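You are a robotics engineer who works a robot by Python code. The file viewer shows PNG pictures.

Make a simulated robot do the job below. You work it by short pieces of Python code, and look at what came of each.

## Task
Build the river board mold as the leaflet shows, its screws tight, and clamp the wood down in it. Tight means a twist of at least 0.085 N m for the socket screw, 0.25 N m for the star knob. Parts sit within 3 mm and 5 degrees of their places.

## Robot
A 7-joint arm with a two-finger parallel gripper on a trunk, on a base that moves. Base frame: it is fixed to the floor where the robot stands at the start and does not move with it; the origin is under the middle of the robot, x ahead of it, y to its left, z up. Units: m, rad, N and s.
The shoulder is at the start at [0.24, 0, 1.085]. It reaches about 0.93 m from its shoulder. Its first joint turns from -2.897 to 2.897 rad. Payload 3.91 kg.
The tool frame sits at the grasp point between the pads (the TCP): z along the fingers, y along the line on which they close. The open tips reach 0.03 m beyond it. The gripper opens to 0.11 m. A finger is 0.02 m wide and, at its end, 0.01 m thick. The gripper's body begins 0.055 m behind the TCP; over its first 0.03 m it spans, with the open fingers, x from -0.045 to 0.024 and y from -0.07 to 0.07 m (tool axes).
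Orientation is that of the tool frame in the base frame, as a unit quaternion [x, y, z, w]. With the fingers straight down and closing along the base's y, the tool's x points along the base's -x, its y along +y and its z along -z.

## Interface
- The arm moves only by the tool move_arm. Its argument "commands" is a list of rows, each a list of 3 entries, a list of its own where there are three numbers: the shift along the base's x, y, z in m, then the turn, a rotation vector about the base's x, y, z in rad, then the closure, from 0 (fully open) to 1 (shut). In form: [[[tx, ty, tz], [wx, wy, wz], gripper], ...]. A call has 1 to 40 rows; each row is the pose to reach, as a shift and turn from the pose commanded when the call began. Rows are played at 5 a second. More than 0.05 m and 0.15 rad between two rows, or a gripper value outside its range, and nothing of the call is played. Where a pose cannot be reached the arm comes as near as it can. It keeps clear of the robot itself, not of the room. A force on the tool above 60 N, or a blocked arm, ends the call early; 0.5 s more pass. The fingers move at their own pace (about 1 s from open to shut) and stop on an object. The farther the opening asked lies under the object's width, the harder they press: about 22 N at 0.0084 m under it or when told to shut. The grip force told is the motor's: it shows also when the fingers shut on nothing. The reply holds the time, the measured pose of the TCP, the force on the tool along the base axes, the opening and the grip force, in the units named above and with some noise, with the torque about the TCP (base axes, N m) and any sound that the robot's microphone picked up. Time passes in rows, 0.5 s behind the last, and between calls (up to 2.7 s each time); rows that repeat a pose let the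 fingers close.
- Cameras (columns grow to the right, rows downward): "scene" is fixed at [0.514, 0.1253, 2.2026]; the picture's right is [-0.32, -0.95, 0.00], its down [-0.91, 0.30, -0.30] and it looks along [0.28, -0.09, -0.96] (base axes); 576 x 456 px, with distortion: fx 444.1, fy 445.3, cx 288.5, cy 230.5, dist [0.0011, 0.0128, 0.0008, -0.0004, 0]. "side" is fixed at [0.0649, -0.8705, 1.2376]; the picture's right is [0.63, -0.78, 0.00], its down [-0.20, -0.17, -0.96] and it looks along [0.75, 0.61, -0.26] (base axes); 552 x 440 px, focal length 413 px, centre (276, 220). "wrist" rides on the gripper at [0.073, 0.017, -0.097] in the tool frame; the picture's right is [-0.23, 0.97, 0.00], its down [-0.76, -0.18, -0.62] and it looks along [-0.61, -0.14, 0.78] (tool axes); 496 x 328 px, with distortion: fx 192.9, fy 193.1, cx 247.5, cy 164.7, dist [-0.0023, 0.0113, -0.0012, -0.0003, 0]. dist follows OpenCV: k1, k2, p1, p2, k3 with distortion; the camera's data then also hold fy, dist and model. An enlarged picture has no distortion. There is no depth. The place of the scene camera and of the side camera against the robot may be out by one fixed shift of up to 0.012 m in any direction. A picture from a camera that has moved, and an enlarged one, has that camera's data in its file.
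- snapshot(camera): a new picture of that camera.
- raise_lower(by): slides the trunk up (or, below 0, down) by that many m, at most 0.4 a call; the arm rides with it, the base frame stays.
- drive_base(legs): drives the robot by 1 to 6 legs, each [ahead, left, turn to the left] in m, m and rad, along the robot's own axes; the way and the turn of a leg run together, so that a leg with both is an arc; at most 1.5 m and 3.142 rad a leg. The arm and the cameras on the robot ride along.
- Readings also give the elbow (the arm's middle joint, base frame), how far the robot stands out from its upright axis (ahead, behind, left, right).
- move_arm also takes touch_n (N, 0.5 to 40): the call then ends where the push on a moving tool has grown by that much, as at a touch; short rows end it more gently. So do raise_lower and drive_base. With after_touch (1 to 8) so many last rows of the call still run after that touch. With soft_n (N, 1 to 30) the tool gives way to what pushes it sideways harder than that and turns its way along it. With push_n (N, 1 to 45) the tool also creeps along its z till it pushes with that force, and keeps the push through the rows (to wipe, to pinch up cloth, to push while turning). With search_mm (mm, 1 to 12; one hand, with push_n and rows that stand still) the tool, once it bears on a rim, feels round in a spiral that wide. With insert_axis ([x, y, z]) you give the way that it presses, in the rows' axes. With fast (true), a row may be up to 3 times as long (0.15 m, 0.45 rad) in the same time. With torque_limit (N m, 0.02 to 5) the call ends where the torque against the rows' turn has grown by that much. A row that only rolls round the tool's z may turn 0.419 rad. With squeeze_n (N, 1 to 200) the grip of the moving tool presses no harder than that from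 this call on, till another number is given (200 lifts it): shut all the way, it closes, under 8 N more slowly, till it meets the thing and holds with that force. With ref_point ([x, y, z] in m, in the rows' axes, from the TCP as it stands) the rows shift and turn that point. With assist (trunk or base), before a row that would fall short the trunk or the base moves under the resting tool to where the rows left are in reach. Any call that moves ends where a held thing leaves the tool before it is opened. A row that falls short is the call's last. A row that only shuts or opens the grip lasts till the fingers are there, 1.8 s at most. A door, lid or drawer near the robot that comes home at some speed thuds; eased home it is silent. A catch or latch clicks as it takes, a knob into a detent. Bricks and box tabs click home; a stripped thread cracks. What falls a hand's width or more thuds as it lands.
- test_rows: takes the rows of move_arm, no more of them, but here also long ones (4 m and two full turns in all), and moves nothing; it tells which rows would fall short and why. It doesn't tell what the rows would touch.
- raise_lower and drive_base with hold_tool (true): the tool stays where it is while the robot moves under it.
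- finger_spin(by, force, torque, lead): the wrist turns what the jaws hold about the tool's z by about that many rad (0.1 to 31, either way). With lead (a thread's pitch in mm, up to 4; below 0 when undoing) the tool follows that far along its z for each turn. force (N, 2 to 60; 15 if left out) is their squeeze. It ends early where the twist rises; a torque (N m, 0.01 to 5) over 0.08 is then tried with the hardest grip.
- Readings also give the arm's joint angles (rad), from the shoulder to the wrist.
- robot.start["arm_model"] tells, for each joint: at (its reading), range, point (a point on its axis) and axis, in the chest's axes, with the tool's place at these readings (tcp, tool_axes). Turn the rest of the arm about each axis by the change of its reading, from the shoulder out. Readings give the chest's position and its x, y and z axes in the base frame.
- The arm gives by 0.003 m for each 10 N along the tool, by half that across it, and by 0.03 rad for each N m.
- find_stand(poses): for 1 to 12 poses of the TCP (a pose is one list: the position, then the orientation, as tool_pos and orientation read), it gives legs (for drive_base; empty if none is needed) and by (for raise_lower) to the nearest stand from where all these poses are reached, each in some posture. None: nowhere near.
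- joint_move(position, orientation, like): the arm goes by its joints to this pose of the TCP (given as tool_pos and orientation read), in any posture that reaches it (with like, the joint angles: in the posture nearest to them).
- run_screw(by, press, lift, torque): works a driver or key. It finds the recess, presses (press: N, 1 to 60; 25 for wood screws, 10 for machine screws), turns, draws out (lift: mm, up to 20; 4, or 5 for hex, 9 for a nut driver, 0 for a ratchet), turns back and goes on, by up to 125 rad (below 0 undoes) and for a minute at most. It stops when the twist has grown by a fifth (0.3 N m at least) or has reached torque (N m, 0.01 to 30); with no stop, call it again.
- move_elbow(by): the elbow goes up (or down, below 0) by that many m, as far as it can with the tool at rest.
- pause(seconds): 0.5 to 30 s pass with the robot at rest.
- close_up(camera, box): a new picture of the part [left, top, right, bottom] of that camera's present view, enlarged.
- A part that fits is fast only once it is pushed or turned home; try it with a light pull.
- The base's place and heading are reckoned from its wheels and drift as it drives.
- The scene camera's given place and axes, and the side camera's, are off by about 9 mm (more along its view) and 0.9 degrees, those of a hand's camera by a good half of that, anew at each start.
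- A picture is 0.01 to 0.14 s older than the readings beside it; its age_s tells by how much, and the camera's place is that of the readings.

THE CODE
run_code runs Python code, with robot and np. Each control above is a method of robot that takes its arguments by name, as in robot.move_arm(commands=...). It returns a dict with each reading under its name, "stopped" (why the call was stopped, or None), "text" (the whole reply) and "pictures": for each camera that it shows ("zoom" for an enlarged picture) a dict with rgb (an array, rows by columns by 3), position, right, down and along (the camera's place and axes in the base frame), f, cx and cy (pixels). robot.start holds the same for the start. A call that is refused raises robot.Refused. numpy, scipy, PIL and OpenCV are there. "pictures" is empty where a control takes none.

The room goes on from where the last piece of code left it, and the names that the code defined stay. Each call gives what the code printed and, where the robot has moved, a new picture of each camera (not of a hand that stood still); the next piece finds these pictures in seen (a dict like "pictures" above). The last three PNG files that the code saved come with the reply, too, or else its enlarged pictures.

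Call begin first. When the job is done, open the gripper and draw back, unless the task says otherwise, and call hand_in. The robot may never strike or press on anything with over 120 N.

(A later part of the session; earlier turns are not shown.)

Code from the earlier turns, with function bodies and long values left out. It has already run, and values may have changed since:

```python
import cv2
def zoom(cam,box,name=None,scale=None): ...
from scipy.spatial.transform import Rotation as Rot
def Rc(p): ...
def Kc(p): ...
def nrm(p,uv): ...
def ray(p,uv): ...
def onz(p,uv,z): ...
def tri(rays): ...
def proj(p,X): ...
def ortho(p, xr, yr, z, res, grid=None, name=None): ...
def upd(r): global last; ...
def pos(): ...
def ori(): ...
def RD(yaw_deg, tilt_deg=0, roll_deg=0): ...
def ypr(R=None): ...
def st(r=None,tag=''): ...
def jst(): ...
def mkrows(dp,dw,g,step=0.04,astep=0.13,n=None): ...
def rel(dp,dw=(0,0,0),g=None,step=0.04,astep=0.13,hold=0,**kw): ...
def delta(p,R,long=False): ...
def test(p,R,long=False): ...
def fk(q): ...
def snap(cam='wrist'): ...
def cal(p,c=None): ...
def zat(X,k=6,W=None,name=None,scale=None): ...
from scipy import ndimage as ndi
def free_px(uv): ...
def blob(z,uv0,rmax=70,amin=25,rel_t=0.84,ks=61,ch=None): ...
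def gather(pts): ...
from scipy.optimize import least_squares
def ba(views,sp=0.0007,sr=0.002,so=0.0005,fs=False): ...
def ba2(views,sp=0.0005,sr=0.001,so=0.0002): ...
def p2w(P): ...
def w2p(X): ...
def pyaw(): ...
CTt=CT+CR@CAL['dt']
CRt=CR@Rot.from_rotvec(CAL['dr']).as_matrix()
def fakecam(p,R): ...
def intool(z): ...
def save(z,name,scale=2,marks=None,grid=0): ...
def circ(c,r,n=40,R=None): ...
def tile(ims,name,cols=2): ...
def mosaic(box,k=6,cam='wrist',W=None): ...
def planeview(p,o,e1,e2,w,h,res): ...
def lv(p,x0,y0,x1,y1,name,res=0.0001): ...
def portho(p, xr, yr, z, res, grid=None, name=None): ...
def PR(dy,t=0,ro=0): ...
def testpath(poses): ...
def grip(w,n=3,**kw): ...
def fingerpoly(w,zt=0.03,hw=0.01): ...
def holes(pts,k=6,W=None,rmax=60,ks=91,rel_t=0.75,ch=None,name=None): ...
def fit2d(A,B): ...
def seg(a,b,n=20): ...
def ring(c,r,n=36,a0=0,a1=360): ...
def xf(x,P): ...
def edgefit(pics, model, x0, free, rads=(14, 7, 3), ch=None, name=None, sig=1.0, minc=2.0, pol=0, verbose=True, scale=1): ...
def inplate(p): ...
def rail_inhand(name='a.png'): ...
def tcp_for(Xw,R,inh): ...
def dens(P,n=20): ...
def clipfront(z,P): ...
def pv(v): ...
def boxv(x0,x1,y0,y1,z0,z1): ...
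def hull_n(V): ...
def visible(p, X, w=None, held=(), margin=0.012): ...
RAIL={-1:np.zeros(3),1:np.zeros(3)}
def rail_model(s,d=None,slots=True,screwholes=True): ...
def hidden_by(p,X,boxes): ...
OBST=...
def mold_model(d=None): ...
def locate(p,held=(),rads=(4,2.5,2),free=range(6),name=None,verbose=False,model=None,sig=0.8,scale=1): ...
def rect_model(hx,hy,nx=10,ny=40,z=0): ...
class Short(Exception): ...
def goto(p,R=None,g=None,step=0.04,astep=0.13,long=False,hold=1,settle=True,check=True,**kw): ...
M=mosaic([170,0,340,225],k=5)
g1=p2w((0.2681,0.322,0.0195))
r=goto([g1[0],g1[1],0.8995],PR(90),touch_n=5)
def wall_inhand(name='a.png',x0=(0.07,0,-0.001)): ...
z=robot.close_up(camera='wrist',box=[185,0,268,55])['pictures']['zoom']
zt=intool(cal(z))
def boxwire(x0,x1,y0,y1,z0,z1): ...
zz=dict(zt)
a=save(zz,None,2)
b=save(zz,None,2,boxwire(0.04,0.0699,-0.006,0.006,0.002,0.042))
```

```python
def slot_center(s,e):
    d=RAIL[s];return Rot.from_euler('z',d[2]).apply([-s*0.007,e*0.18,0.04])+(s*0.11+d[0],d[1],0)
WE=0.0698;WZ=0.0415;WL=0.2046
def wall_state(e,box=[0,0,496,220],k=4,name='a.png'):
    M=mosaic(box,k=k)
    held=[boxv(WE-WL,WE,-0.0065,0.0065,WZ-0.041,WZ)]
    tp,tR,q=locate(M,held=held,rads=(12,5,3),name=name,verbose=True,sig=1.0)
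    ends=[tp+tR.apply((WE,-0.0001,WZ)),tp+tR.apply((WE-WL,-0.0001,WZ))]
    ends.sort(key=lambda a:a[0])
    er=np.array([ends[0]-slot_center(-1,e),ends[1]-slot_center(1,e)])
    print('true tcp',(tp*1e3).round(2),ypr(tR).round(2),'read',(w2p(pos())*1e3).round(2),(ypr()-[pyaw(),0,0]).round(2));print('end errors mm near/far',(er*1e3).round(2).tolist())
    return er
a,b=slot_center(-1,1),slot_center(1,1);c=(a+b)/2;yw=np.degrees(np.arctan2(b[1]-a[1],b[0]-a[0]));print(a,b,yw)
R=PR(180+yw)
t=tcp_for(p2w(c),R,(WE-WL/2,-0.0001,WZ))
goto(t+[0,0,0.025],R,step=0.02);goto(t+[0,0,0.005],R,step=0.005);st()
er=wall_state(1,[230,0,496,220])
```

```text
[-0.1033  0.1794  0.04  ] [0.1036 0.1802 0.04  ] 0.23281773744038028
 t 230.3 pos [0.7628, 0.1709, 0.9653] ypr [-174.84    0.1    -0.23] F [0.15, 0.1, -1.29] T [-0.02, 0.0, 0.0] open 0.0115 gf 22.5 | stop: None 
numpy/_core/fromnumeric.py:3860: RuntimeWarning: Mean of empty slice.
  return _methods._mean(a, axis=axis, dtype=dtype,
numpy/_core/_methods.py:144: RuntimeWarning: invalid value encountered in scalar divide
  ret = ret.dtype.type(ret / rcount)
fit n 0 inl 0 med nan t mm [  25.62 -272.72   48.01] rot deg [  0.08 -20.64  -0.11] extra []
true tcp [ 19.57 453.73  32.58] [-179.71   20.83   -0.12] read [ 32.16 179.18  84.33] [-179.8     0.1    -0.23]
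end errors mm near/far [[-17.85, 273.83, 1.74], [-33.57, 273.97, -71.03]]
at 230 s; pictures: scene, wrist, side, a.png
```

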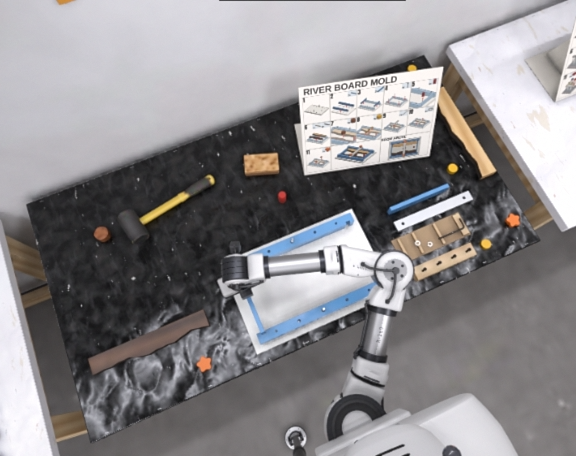

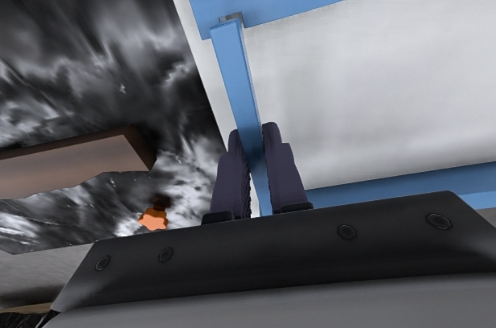

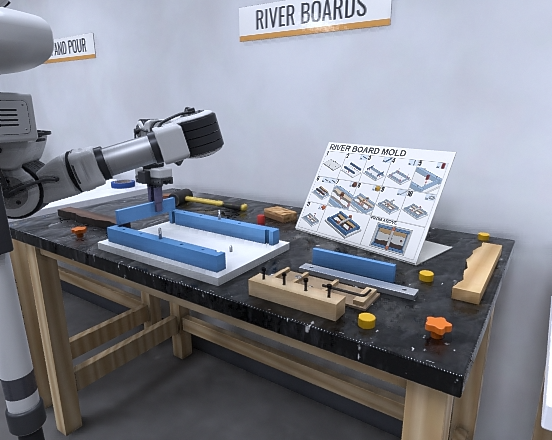

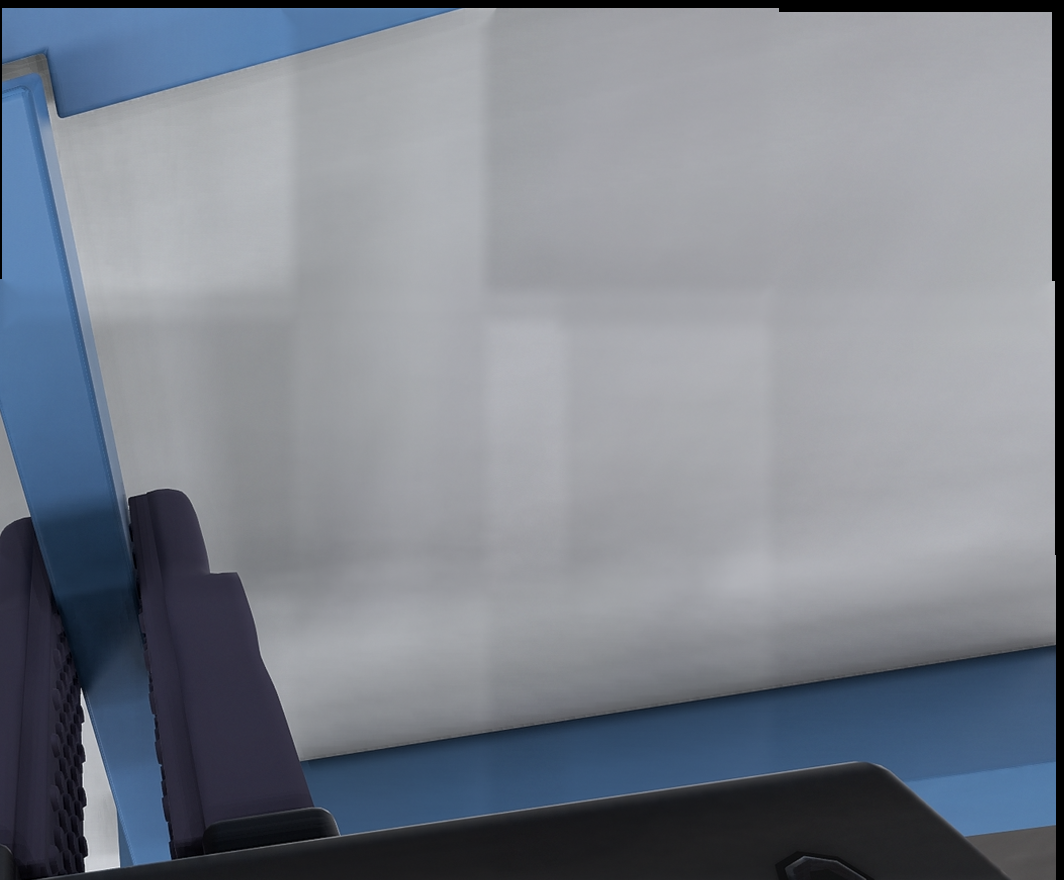

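```python
def edgefit(pics,model,x0,free,rads=(14,7,3),ch=None,name=None,sig=1.0,minc=2.0,pol=0,verbose=True,scale=1,prior=None,spx=1.5):
    if isinstance(pics,dict): pics=[pics]
    x=np.array(x0,float);xi=x.copy();free=list(free)
    pr_=np.array([0.02]*3+[0.3]*3+[0.02]*(len(x)-6)) if prior is None else np.array(prior,float)
    mf=model if callable(model) else (lambda x,p:model)
    gs=[]
    for p in pics:
        g=p['rgb'].astype(np.float32)
        if ch is not None: g=ch(g)[...,None]
        gs.append(ndi.gaussian_filter(g,(sig,sig,0)))
    for rad in rads:
        data=[]
        for p,g in zip(pics,gs):
            m=mf(x,p);uv=proj(p,xf(x,m[:,:3]));uv2=proj(p,xf(x,m[:,:3]+1e-4*m[:,3:]))
            t=uv2-uv;t/=np.linalg.norm(t,axis=1)[:,None]+1e-12;n=np.c_[-t[:,1],t[:,0]]
            s=np.arange(-rad-1,rad+1.01,0.25);pts=uv[:,None]+n[:,None]*s[None,:,None]
            H,Wd=g.shape[:2];ok=((pts[...,0]>2)&(pts[...,0]<Wd-3)&(pts[...,1]>2)&(pts[...,1]<H-3)).all(1)
            pr=np.stack([ndi.map_coordinates(g[...,c],[pts[...,1],pts[...,0]],order=1,mode='nearest') for c in range(g.shape[2])],-1)
            d=(pr[:,8:]-pr[:,:-8])/2;sd=s[4:-4]
            mag=np.linalg.norm(d,axis=2) if pol==0 else pol*d.mean(2)
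            k=mag.argmax(1);ok&=(mag.max(1)>minc)&(k>0)&(k<len(sd)-1)
            data.append((p,ok,uv+n*sd[k][:,None],n))
        def raw(v):
            y=x.copy();y[free]=v;o=[]
            for p,ok,e,n in data:
                m=mf(y,p);o.append(((proj(p,xf(y,m[:,:3]))-e)*n).sum(1)[ok])
            return np.concatenate(o)
        fs=max(0.8,rad/5)
        def res(v):
            r=raw(v);r=np.sign(r)*fs*np.sqrt(np.log1p((r/fs)**2))
            return np.r_[r/spx,(v-xi[free])/pr_[free]]
        s_=least_squares(res,x[free],x_scale=1e-3)
        x[free]=s_.x
    r=raw(x[free]);sd=np.sqrt(np.diag(np.linalg.pinv(s_.jac.T@s_.jac)))
    global FITINFO;FITINFO=dict(n=len(r),inl=int((abs(r)<1.5).sum()),sd=sd)
    if verbose: print('fit n',len(r),'inl',FITINFO['inl'],'med',round(float(np.median(abs(r))),2) if len(r) else None,'t mm',(x[:3]*1e3).round(2),'rot deg',np.degrees(x[3:6]).round(2),'extra',(x[6:]*1e3).round(2),'sd',(sd*1e3).round(2))
    if name:
        ims=[]
        for p,ok,e,n in data:
            im=np.ascontiguousarray(cv2.resize(p['rgb'],None,fx=scale,fy=scale,interpolation=cv2.INTER_CUBIC));m=mf(x,p)
            for q,o in zip(proj(p,xf(x,m[:,:3])),ok):
                if abs(q).max()<5000: cv2.circle(im,tuple(int(round(((a+.5)*scale-.5)*16)) for a in q),20,(0,255,0) if o else (255,0,0),-1,cv2.LINE_AA,4)
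            ims.append(im)
        tile(ims,name,2 if len(ims)>1 else 1)
    return x
def rail_low(s):
    d=RAIL[s];m=seg((-s*0.015,-0.168,0),(-s*0.015,0.168,0),50);Rz=Rot.from_euler('z',d[2])
    return np.c_[Rz.apply(m[:,:3])+(s*0.11+d[0],d[1],0),Rz.apply(m[:,3:])]
def locate(p,held=(),rads=(12,5,3),name=None,verbose=False,model=None,sig=1.0,scale=1,prior=(0.0012,0.0012,0.0012,0.002,0.002,0.002)):
    ps=[inplate(a) for a in (p if isinstance(p,list) else [p])];pp=ps[0]
    m0=mold_model() if model is None else model
    if model is None:
        for s in (-1,1):
            if s*pp['position'][0]<0.06 and not globals().get('SLABS'): m0=np.r_[m0,rail_low(s)]
    c0=pp['position']-Rc(pp)@CRt.T@CTt   # tcp by the readings
    ms={}
    for a in ps:
        ok=visible(a,m0[:,:3],held=held)&~hidden_by(a,m0[:,:3],OBST);m=m0[ok].copy();m[:,:3]-=c0;ms[id(a)]=m
    ps=[a for a in ps if len(ms[id(a)])]
    x=edgefit(ps,lambda x,a:ms[id(a)],np.r_[c0,0,0,0],range(6),rads=rads,name=name,verbose=verbose,sig=sig,scale=scale,prior=prior)
    Rx=Rot.from_euler('xyz',x[3:6]);cp=Rx.inv().apply(pp['position']-x[:3])+c0;cR=Rx.inv().as_matrix()@Rc(pp)
    tR=Rot.from_matrix(cR@CRt.T);tp=cp-tR.apply(CTt)
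    q=dict(pp);q.update(position=cp,right=cR[:,0],down=cR[:,1],along=cR[:,2])
    return tp,tR,q
er=wall_state(1,[150,0,496,220])
```

```text
fit n 63 inl 63 med 0.24 t mm [ 34.21 181.33  86.52] rot deg [-0.08  0.04  0.01] extra [] sd [0.1  0.22 0.42 1.36 1.88 1.31]
true tcp [ 31.96 180.57  85.4 ] [-179.81    0.15   -0.17] read [ 32.16 179.18  84.33] [-179.8     0.1    -0.23]
end errors mm near/far [[0.37, 0.99, 4.26], [-1.97, 0.82, 3.72]]
at 230 s; pictures: a.png
```

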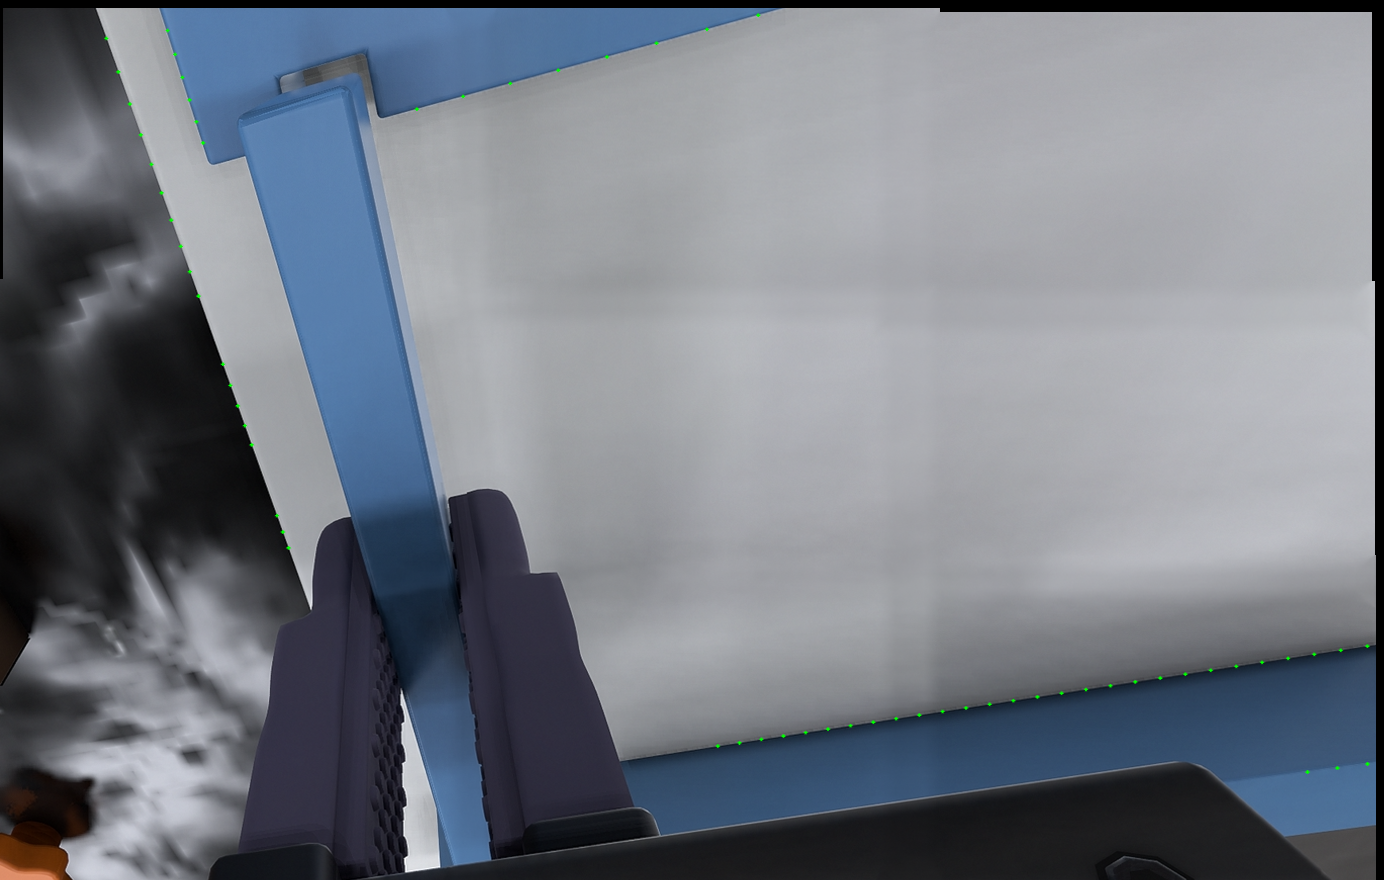

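```python
def wall_servo(e,er,box,n=5):
    for i in range(n):
        m=er.mean(0);dyaw=(er[1,1]-er[0,1])/WL
        if abs(m[0])<0.0005 and abs(er[:,1]).max()<0.0004 and m[2]<0.0035: return er,True
        rel(pv((-m[0],-m[1],min(0,0.0022-er[:,2].min()))),(0,0,-dyaw*0.7),hold=1);upd(robot.pause(seconds=0.5))
        er=wall_state(e,box)
    return er,False
er,ok=wall_servo(1,er,[150,0,496,220]);print(ok)
if ok:
    r=rel((0,0,-0.012),step=0.001,touch_n=3);st();upd(robot.pause(seconds=0.5));st()
    zoom('side',[95,180,205,268],'b.png',1.8)
```

```text
fit n 62 inl 62 med 0.22 t mm [ 34.2  178.08  82.83] rot deg [-0.11  0.03 -0.01] extra [] sd [0.09 0.21 0.42 1.35 1.88 1.29]
true tcp [ 32.16 180.61  83.4 ] [-179.83    0.21   -0.17] read [ 32.63 180.04  84.13] [-179.8     0.1    -0.23]
end errors mm near/far [[0.53, 1.08, 2.38], [-1.81, 0.84, 1.65]]
fit n 70 inl 70 med 0.24 t mm [ 32.55 179.74  84.83] rot deg [-0.07  0.04  0.02] extra [] sd [0.08 0.22 0.4  1.33 1.8  1.17]
true tcp [ 32.77 179.16  83.82] [-179.79    0.2    -0.17] read [ 34.32 179.8   85.23] [-179.8     0.1    -0.23]
end errors mm near/far [[1.15, -0.47, 2.79], [-1.19, -0.57, 2.08]]
fit n 69 inl 68 med 0.24 t mm [ 32.54 179.56  84.8 ] rot deg [-0.07  0.04  0.02] extra [] sd [0.08 0.22 0.4  1.33 1.8  1.18]
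true tcp [ 32.77 179.14  83.84] [-179.79    0.2    -0.17] read [ 34.32 179.8   85.23] [-179.8     0.1    -0.23]
end errors mm near/far [[1.15, -0.49, 2.81], [-1.19, -0.59, 2.11]]
fit n 63 inl 63 med 0.25 t mm [ 34.18 181.52  85.74] rot deg [-0.11  0.06 -0.01] extra [] sd [0.09 0.21 0.42 1.31 1.87 1.27]
true tcp [ 33.22 180.12  83.55] [-179.85    0.13   -0.16] read [ 33.15 179.1   83.43] [-179.8     0.1    -0.23]
end errors mm near/far [[1.65, 0.63, 2.36], [-0.69, 0.32, 1.9]]
fit n 63 inl 58 med 0.19 t mm [ 32.29 180.39  83.63] rot deg [-0.07  0.02  0.04] extra [] sd [0.09 0.23 0.4  1.45 1.83 1.28]
true tcp [ 31.94 179.63  83.24] [-179.79    0.15   -0.12] read [ 32.23 177.77  83.63] [-179.8     0.1    -0.23]
end errors mm near/far [[0.35, -0.04, 2.11], [-1.99, -0.12, 1.55]]
False
at 236 s; pictures: scene, wrist, side, a.png
```

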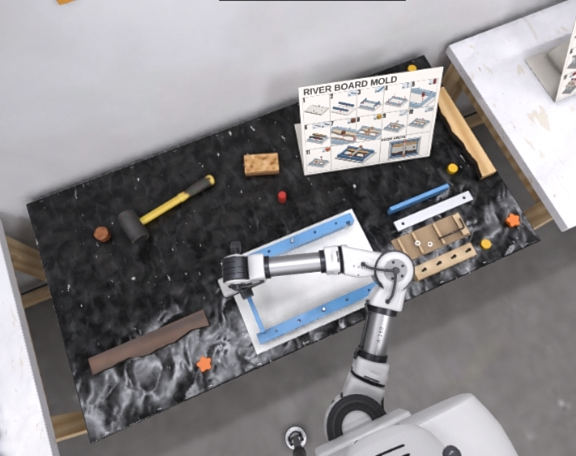

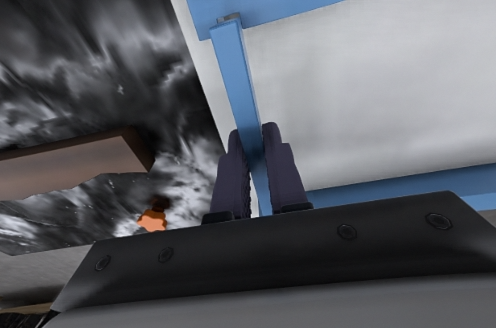

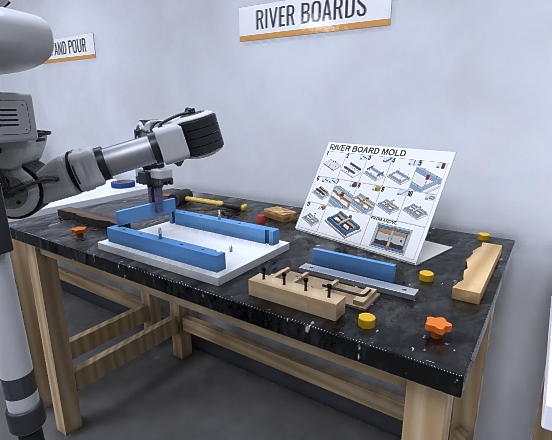

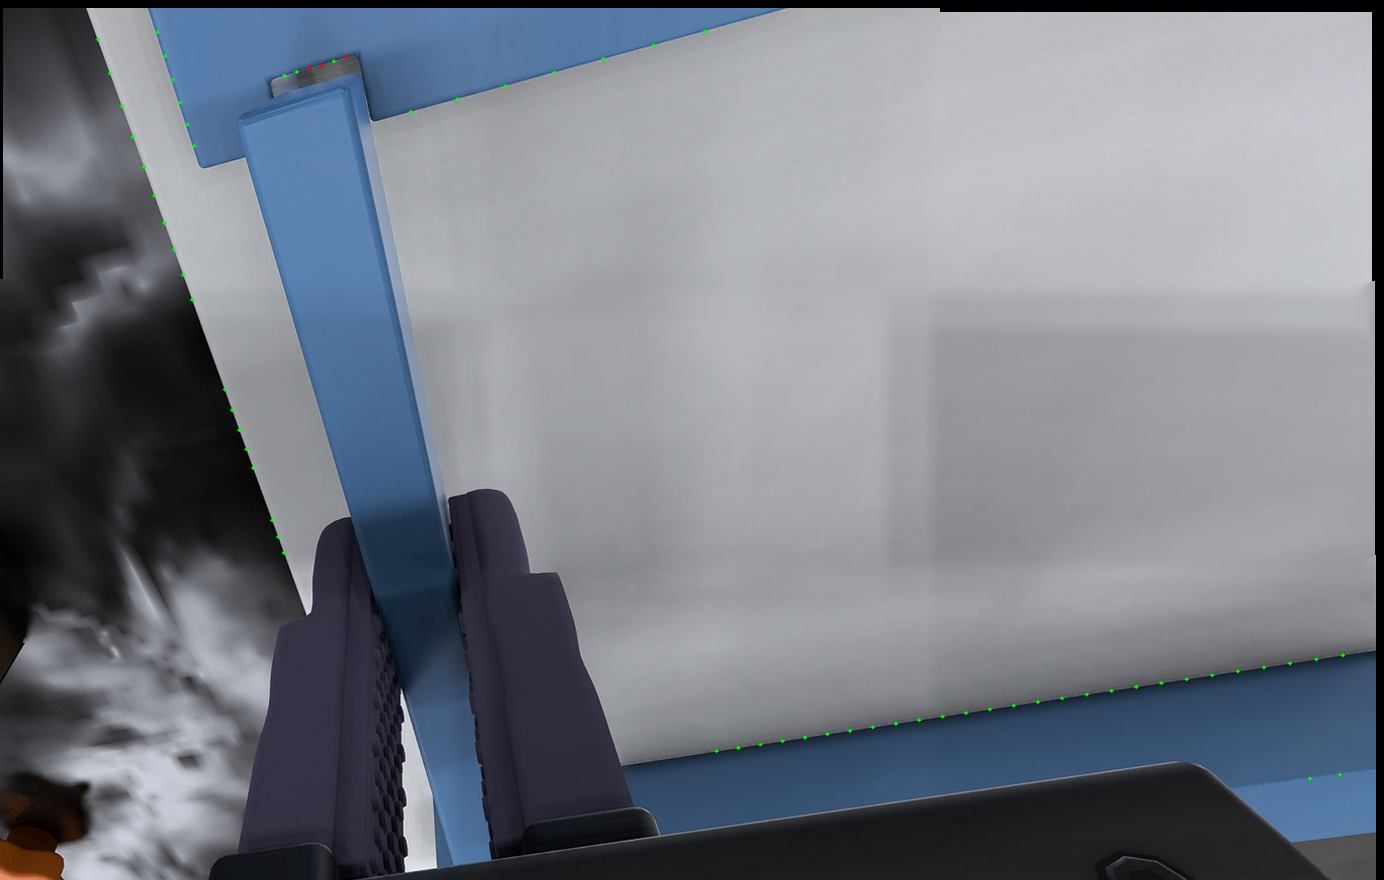

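```python
r=rel(pv((0.0004,0,-0.010)),step=0.001,touch_n=3);st();upd(robot.pause(seconds=0.5));st()
if not r['stopped']:
    r=rel((0,0,-0.036),step=0.002,touch_n=6);st();upd(robot.pause(seconds=0.5));st()
print('wall bottom above plate',w2p(pos())[2]-WZ)
zoom('side',[95,180,205,268],'b.png',1.8);
```

```text
t 238.0 pos [0.7648, 0.171, 0.9537] ypr [-174.96    0.35    0.1 ] F [-0.7, 2.7, -0.6] T [0.07, 0.01, -0.11] open 0.0115 gf 22.6 | stop: None 
 t 238.6 pos [0.7648, 0.1709, 0.9536] ypr [-175.07    0.35    0.1 ] F [0.25, 2.37, -0.19] T [0.09, -0.03, -0.09] open 0.0115 gf 22.2 | stop: None 
 t 243.0 pos [0.7641, 0.1715, 0.921] ypr [-174.61    0.01    0.23] F [-0.8, 1.4, 0.1] T [0.03, -0.15, -0.14] open 0.0115 gf 22.3 | stop: stopped in row 18: the force on the tool changed by as much as was asked; the commanded pose now lies on the row's line, as far along as the tool got 
 t 243.6 pos [0.7642, 0.1715, 0.921] ypr [-174.61    0.13    0.22] F [-0.39, 0.25, 0.41] T [0.05, -0.15, -0.14] open 0.0115 gf 22.1 | stop: None 
wall bottom above plate -0.0014717227820551168
at 244 s; pictures: scene, wrist, side, b.png
```

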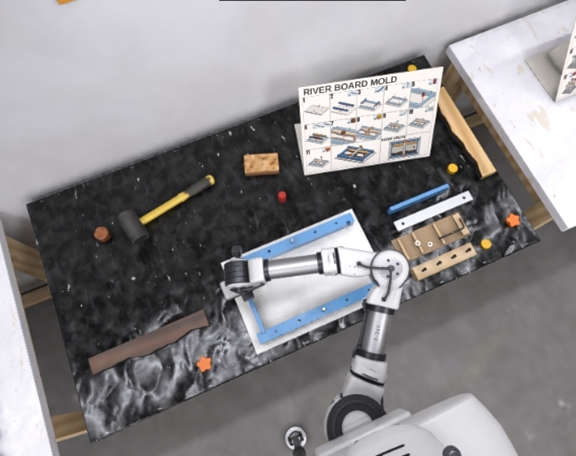

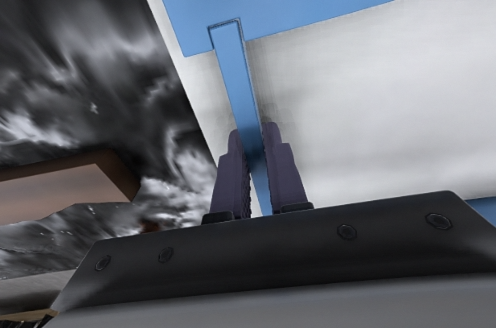

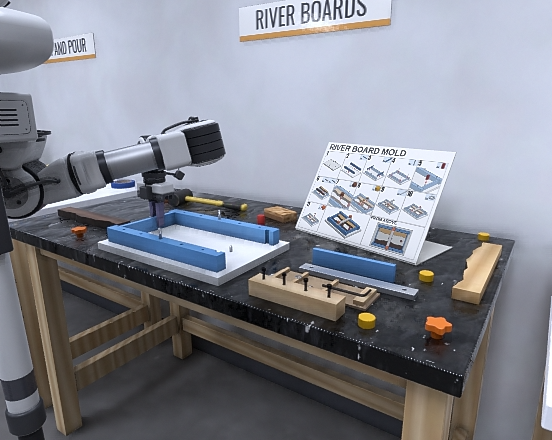

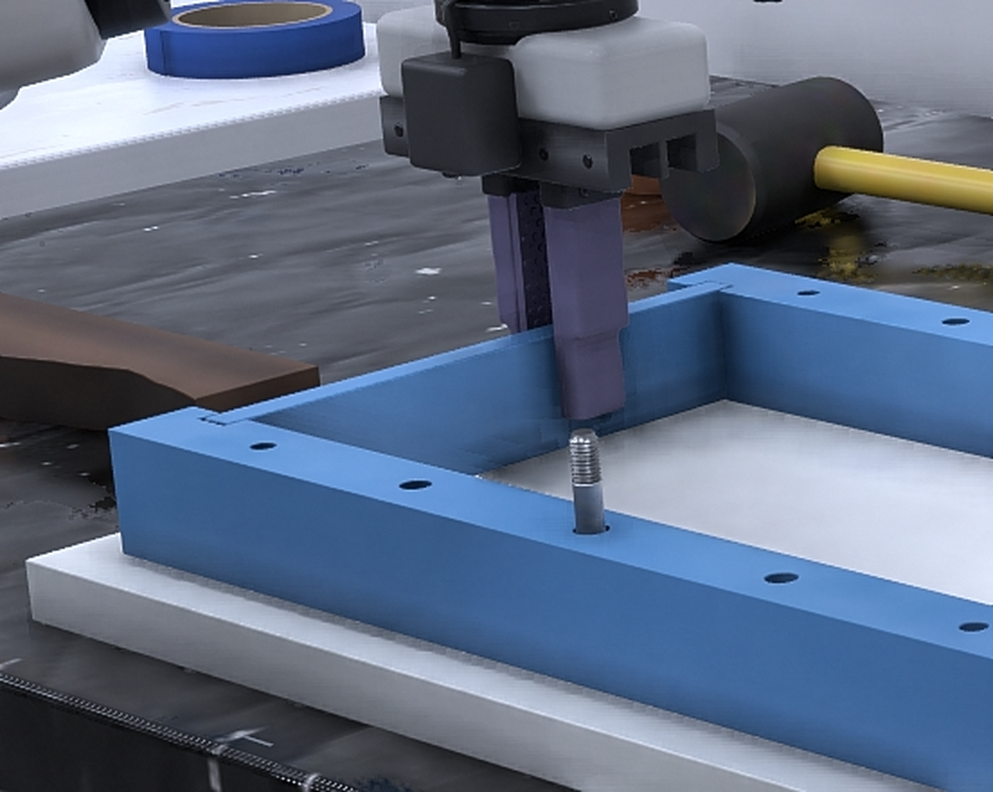

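```python
grip(0.036);rel((0,0,0.04),step=0.01);rel((0,0,0.10));
goto(p2w((0.03,-0.1,0.2)),PR(-135),g=0.0);
goto(p2w((0.0,-0.38,0.22)),PR(-90));st();jst()
M2=mosaic([60,0,440,230],k=4)
portho(M2,(-0.16,0.2),(-0.72,-0.22),0.0195,0.0004,0.05,'a.png');
```

```text
t 252.3 pos [0.7776, -0.3869, 1.1014] ypr [-85.06   0.01   0.16] F [-0.26, 0.22, -0.11] T [0.0, 0.02, -0.04] open 0.1097 gf 0.1 | stop: None 
q [1.51, 1.857, -1.347, 1.239, -1.361, 1.866, -1.782] elbow [0.4432, -0.309, 1.1938] base [0.1231, 0.0062, 0.079] trunk [-0.602, 0.081]
at 252 s; pictures: scene, wrist, side, a.png
```

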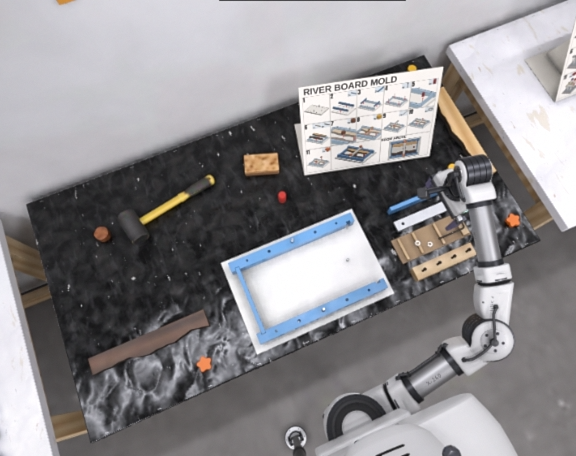

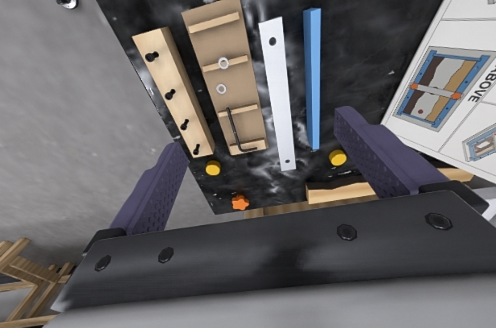

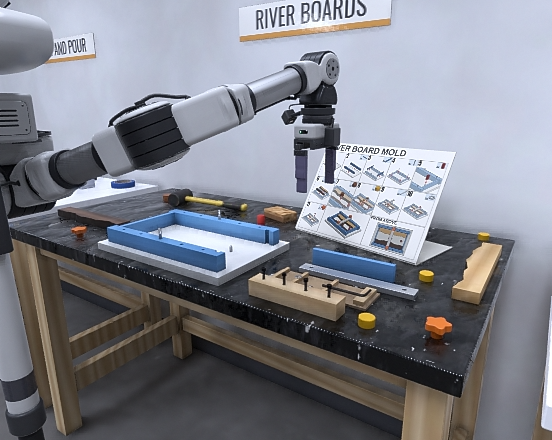

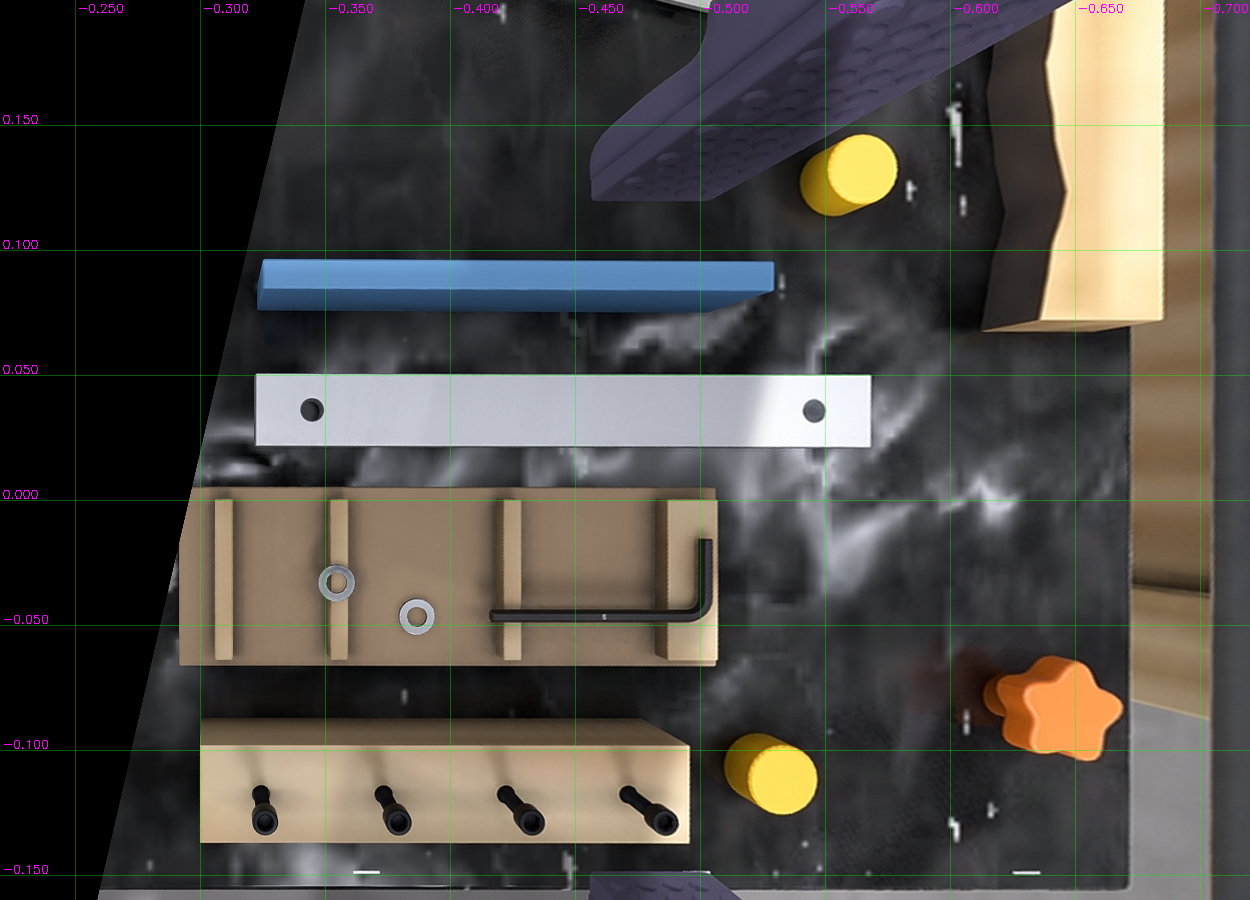

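```python
xw=edgefit(inplate(M2),lambda x,p:rect_model(x[6],x[7]),[0.0901,-0.4272,0.0198,0,0,0,0.006,0.1023],[0,1,5,7],rads=(4,3))
g2=p2w(xf(xw,[0,xw[7]-0.070,0]));R=PR(-90+np.degrees(xw[5]))
grip(0.034)
goto([g2[0],g2[1],0.95],R);st()
r=goto([g2[0],g2[1],0.900],R,touch_n=5);st()
if not r['stopped']:
    grip(0.0,4);st()
    rel((0,0,0.03),step=0.01);upd(robot.pause(seconds=1));st()
    rel((0,0,0.09),step=0.03)
    goto(p2w((0.03,-0.2,0.14)),PR(-135),step=0.03);goto(p2w((0.0325,-0.18,0.13)),PR(180),step=0.03);st();jst()
    z=robot.close_up(camera='wrist',box=[185,0,268,55])['pictures']['zoom'];zt=intool(cal(z))
    zz=dict(zt);zz['rgb']=(255*(zt['rgb']/255.)**0.7).astype(np.uint8)
    a=save(zz,None,2);b=save(zz,None,2,boxwire(0.04,0.0699,-0.006,0.006,0.000,0.040));tile([a,b],'a.png',1)
```

```text
fit n 97 inl 96 med 0.3 t mm [  90.09 -427.11   19.8 ] rot deg [ 0.    0.   -0.28] extra [  6.   102.03] sd [0.07 0.17 1.25 0.17]
 t 255.9 pos [0.8716, -0.3948, 0.9468] ypr [-85.06   0.01   0.16] F [-0.34, -0.16, -0.02] T [-0.01, 0.0, 0.04] open 0.0342 gf 0.0 | stop: None 
 t 258.7 pos [0.8679, -0.3982, 0.9014] ypr [-85.54   0.01   0.16] F [-0.02, -0.01, -0.11] T [0.0, -0.01, 0.01] open 0.0342 gf 0.1 | stop: None 
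 t 260.3 pos [0.8679, -0.3982, 0.9015] ypr [-85.38   0.01   0.16] F [0.02, -0.11, 0.02] T [-0.03, 0.03, 0.04] open 0.0119 gf 21.9 | stop: None 
 t 262.3 pos [0.8701, -0.3976, 0.9311] ypr [-85.54  -0.16   0.17] F [-0.34, -0.19, -0.82] T [0.02, 0.01, -0.04] open 0.0119 gf 21.7 | stop: None 
 t 268.1 pos [0.7948, -0.1858, 1.0108] ypr [-174.73    0.11   -0.01] F [0.09, -0.15, -0.89] T [-0.01, -0.02, 0.01] open 0.0119 gf 21.8 | stop: None 
q [1.477, 1.859, -1.463, 1.81, -1.265, 1.604, 0.344] elbow [0.4556, -0.3103, 1.1921] base [0.1231, 0.0062, 0.079] trunk [-0.602, 0.081]
at 268 s; pictures: scene, wrist, side, a.png
```

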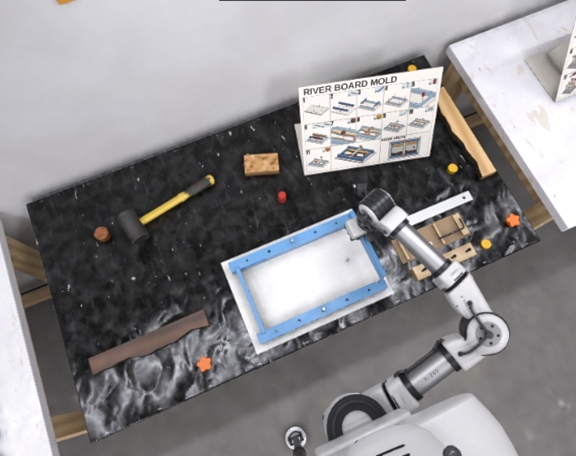

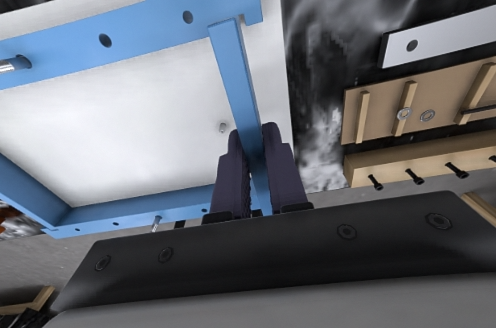

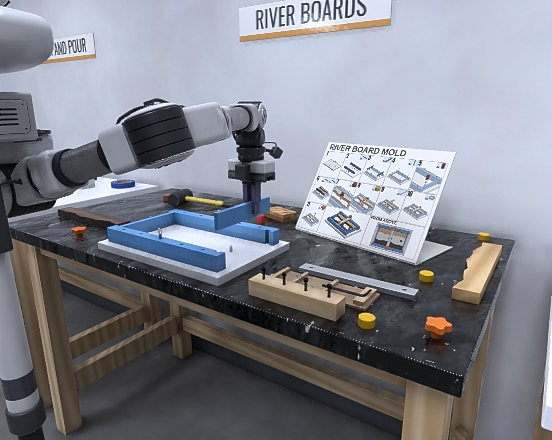

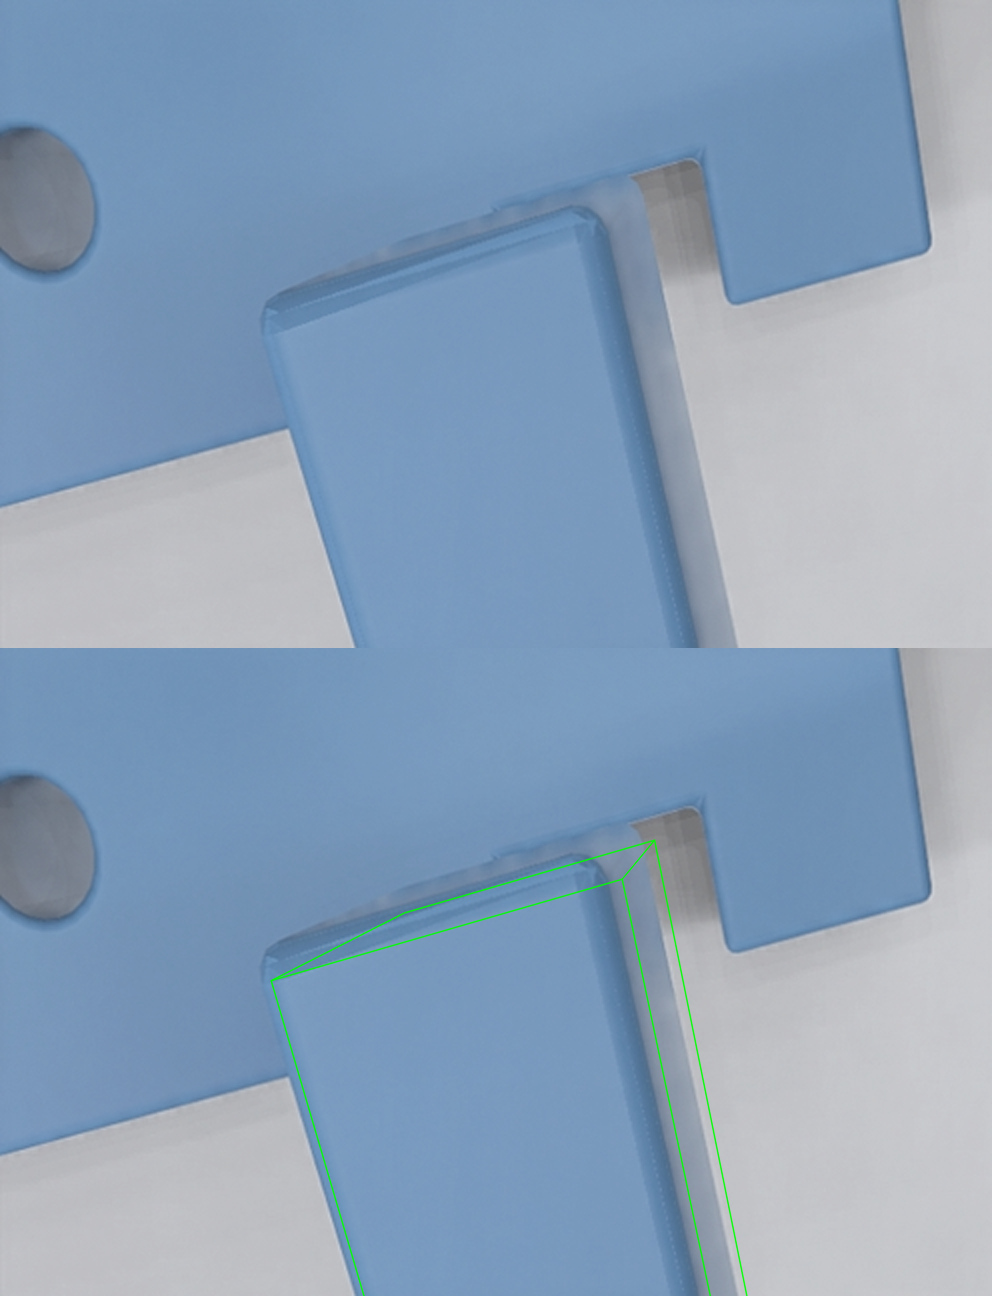

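```python
z=intool(mosaic([185,0,290,190],k=5))
def wmod(x,p): return np.r_[seg((-0.052,-0.006,0.0007),(-0.003,-0.006,0.0007),50),seg((-0.06,0.006,0.0393),(-0.003,0.006,0.0393),50),seg((0,-0.004,0.0393),(0,0.0045,0.0393),15)]
xh=edgefit(z,wmod,[0.0708,-0.0005,0.0,0,0,-0.005],[0,1,5],name='a.png',rads=(6,4,3),minc=1.0)
print(xf(xh,[-0.0708,0,0.02]))
```

```text
fit n 115 inl 111 med 0.24 t mm [70.93 -0.5   0.  ] rot deg [ 0.    0.   -0.29] extra [] sd [0.05 0.04 1.15]
[ 0.0001 -0.0001  0.02  ]
at 268 s; pictures: a.png
```

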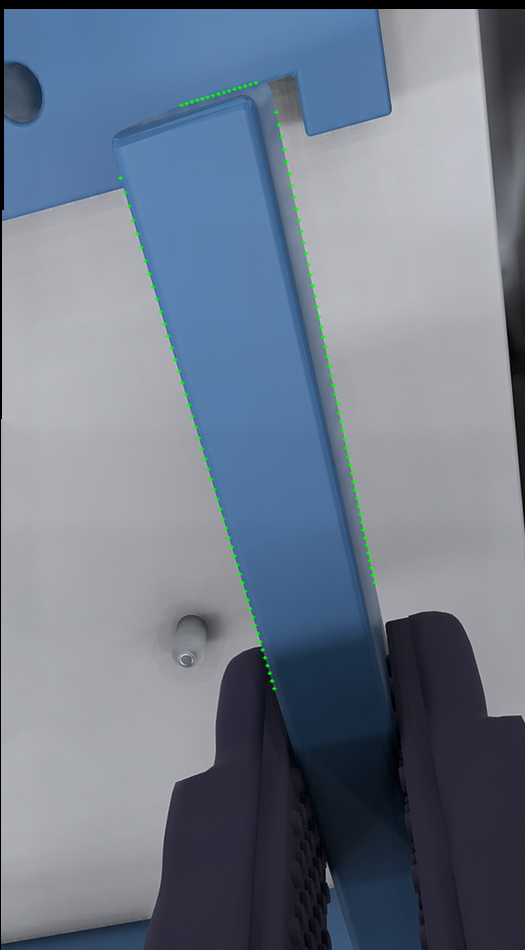

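```python
OBST.append(((-0.104,0.172,0),(0.104,0.188,0.041)))
def refit_rails(M,held=(),name=None):
    pp=inplate(M);m0=mold_model();ok=visible(pp,m0[:,:3],held=held)&~hidden_by(pp,m0[:,:3],OBST)
    x=edgefit(pp,lambda x,p:mold_model(x[6:12])[ok],np.r_[np.zeros(6),RAIL[-1],RAIL[1]],range(12),rads=(10,5,3),name=name,prior=[0.0015]*3+[0.002]*3+[0.0004,0.0004,0.003]*2)
    return x
WE=xh[0];WZ=0.040
held=[boxv(WE-WL,WE,-0.0075,0.007,WZ-0.041,WZ)]
M=mosaic([60,0,340,235],k=4)
x=refit_rails(M,held,'b.png');RAIL[-1]=x[6:9].copy();RAIL[1]=x[9:12].copy()
def wall_state(e,box=[0,0,496,220],k=4,name='a.png'):
    M=mosaic(box,k=k)
    tp,tR,q=locate(M,held=held,rads=(12,5,3),name=name,verbose=False,sig=1.0)
    ends=[tp+tR.apply(xf(xh,(0,0,0.04))),tp+tR.apply(xf(xh,(-WL,0,0.04)))]
    ends.sort(key=lambda a:a[0])
    er=np.array([ends[0]-slot_center(-1,e),ends[1]-slot_center(1,e)])
    print(FITINFO['n'],FITINFO['inl'],'end errors mm near/far',(er*1e3).round(2).tolist())
    return er
a,b=slot_center(-1,-1),slot_center(1,-1);c=(a+b)/2;yw=np.degrees(np.arctan2(b[1]-a[1],b[0]-a[0]));print(a,b,yw)
R=PR(180+yw+np.degrees(xh[5]))
t=tcp_for(p2w(c),R,xf(xh,(-WL/2,0,0.04)))
goto(t+[0,0,0.02],R,step=0.02);goto(t+[0,0,0.004],R,step=0.005);st()
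er=wall_state(-1,[60,0,340,235])
```

```text
fit n 166 inl 163 med 0.26 t mm [-0.13 -0.21 -0.23] rot deg [ 0.   -0.03  0.01] extra [-0.17 -0.63  0.09  0.42 -0.28  0.54] sd [0.31 0.11 0.17 1.34 1.42 1.2  0.32 0.34 2.08 0.31 0.19 1.55]
[-0.1032 -0.1806  0.04  ] [ 0.1035 -0.1803  0.04  ] 0.09770468549668798
 t 271.3 pos [0.7939, -0.1878, 0.9643] ypr [-175.19   -0.12   -0.11] F [-0.06, -0.33, -0.79] T [-0.01, -0.02, -0.01] open 0.0119 gf 22.0 | stop: None 
103 96 end errors mm near/far [[1.01, 0.18, 3.22], [-1.06, 0.32, 3.61]]
at 271 s; pictures: scene, wrist, side, b.png, a.png
```

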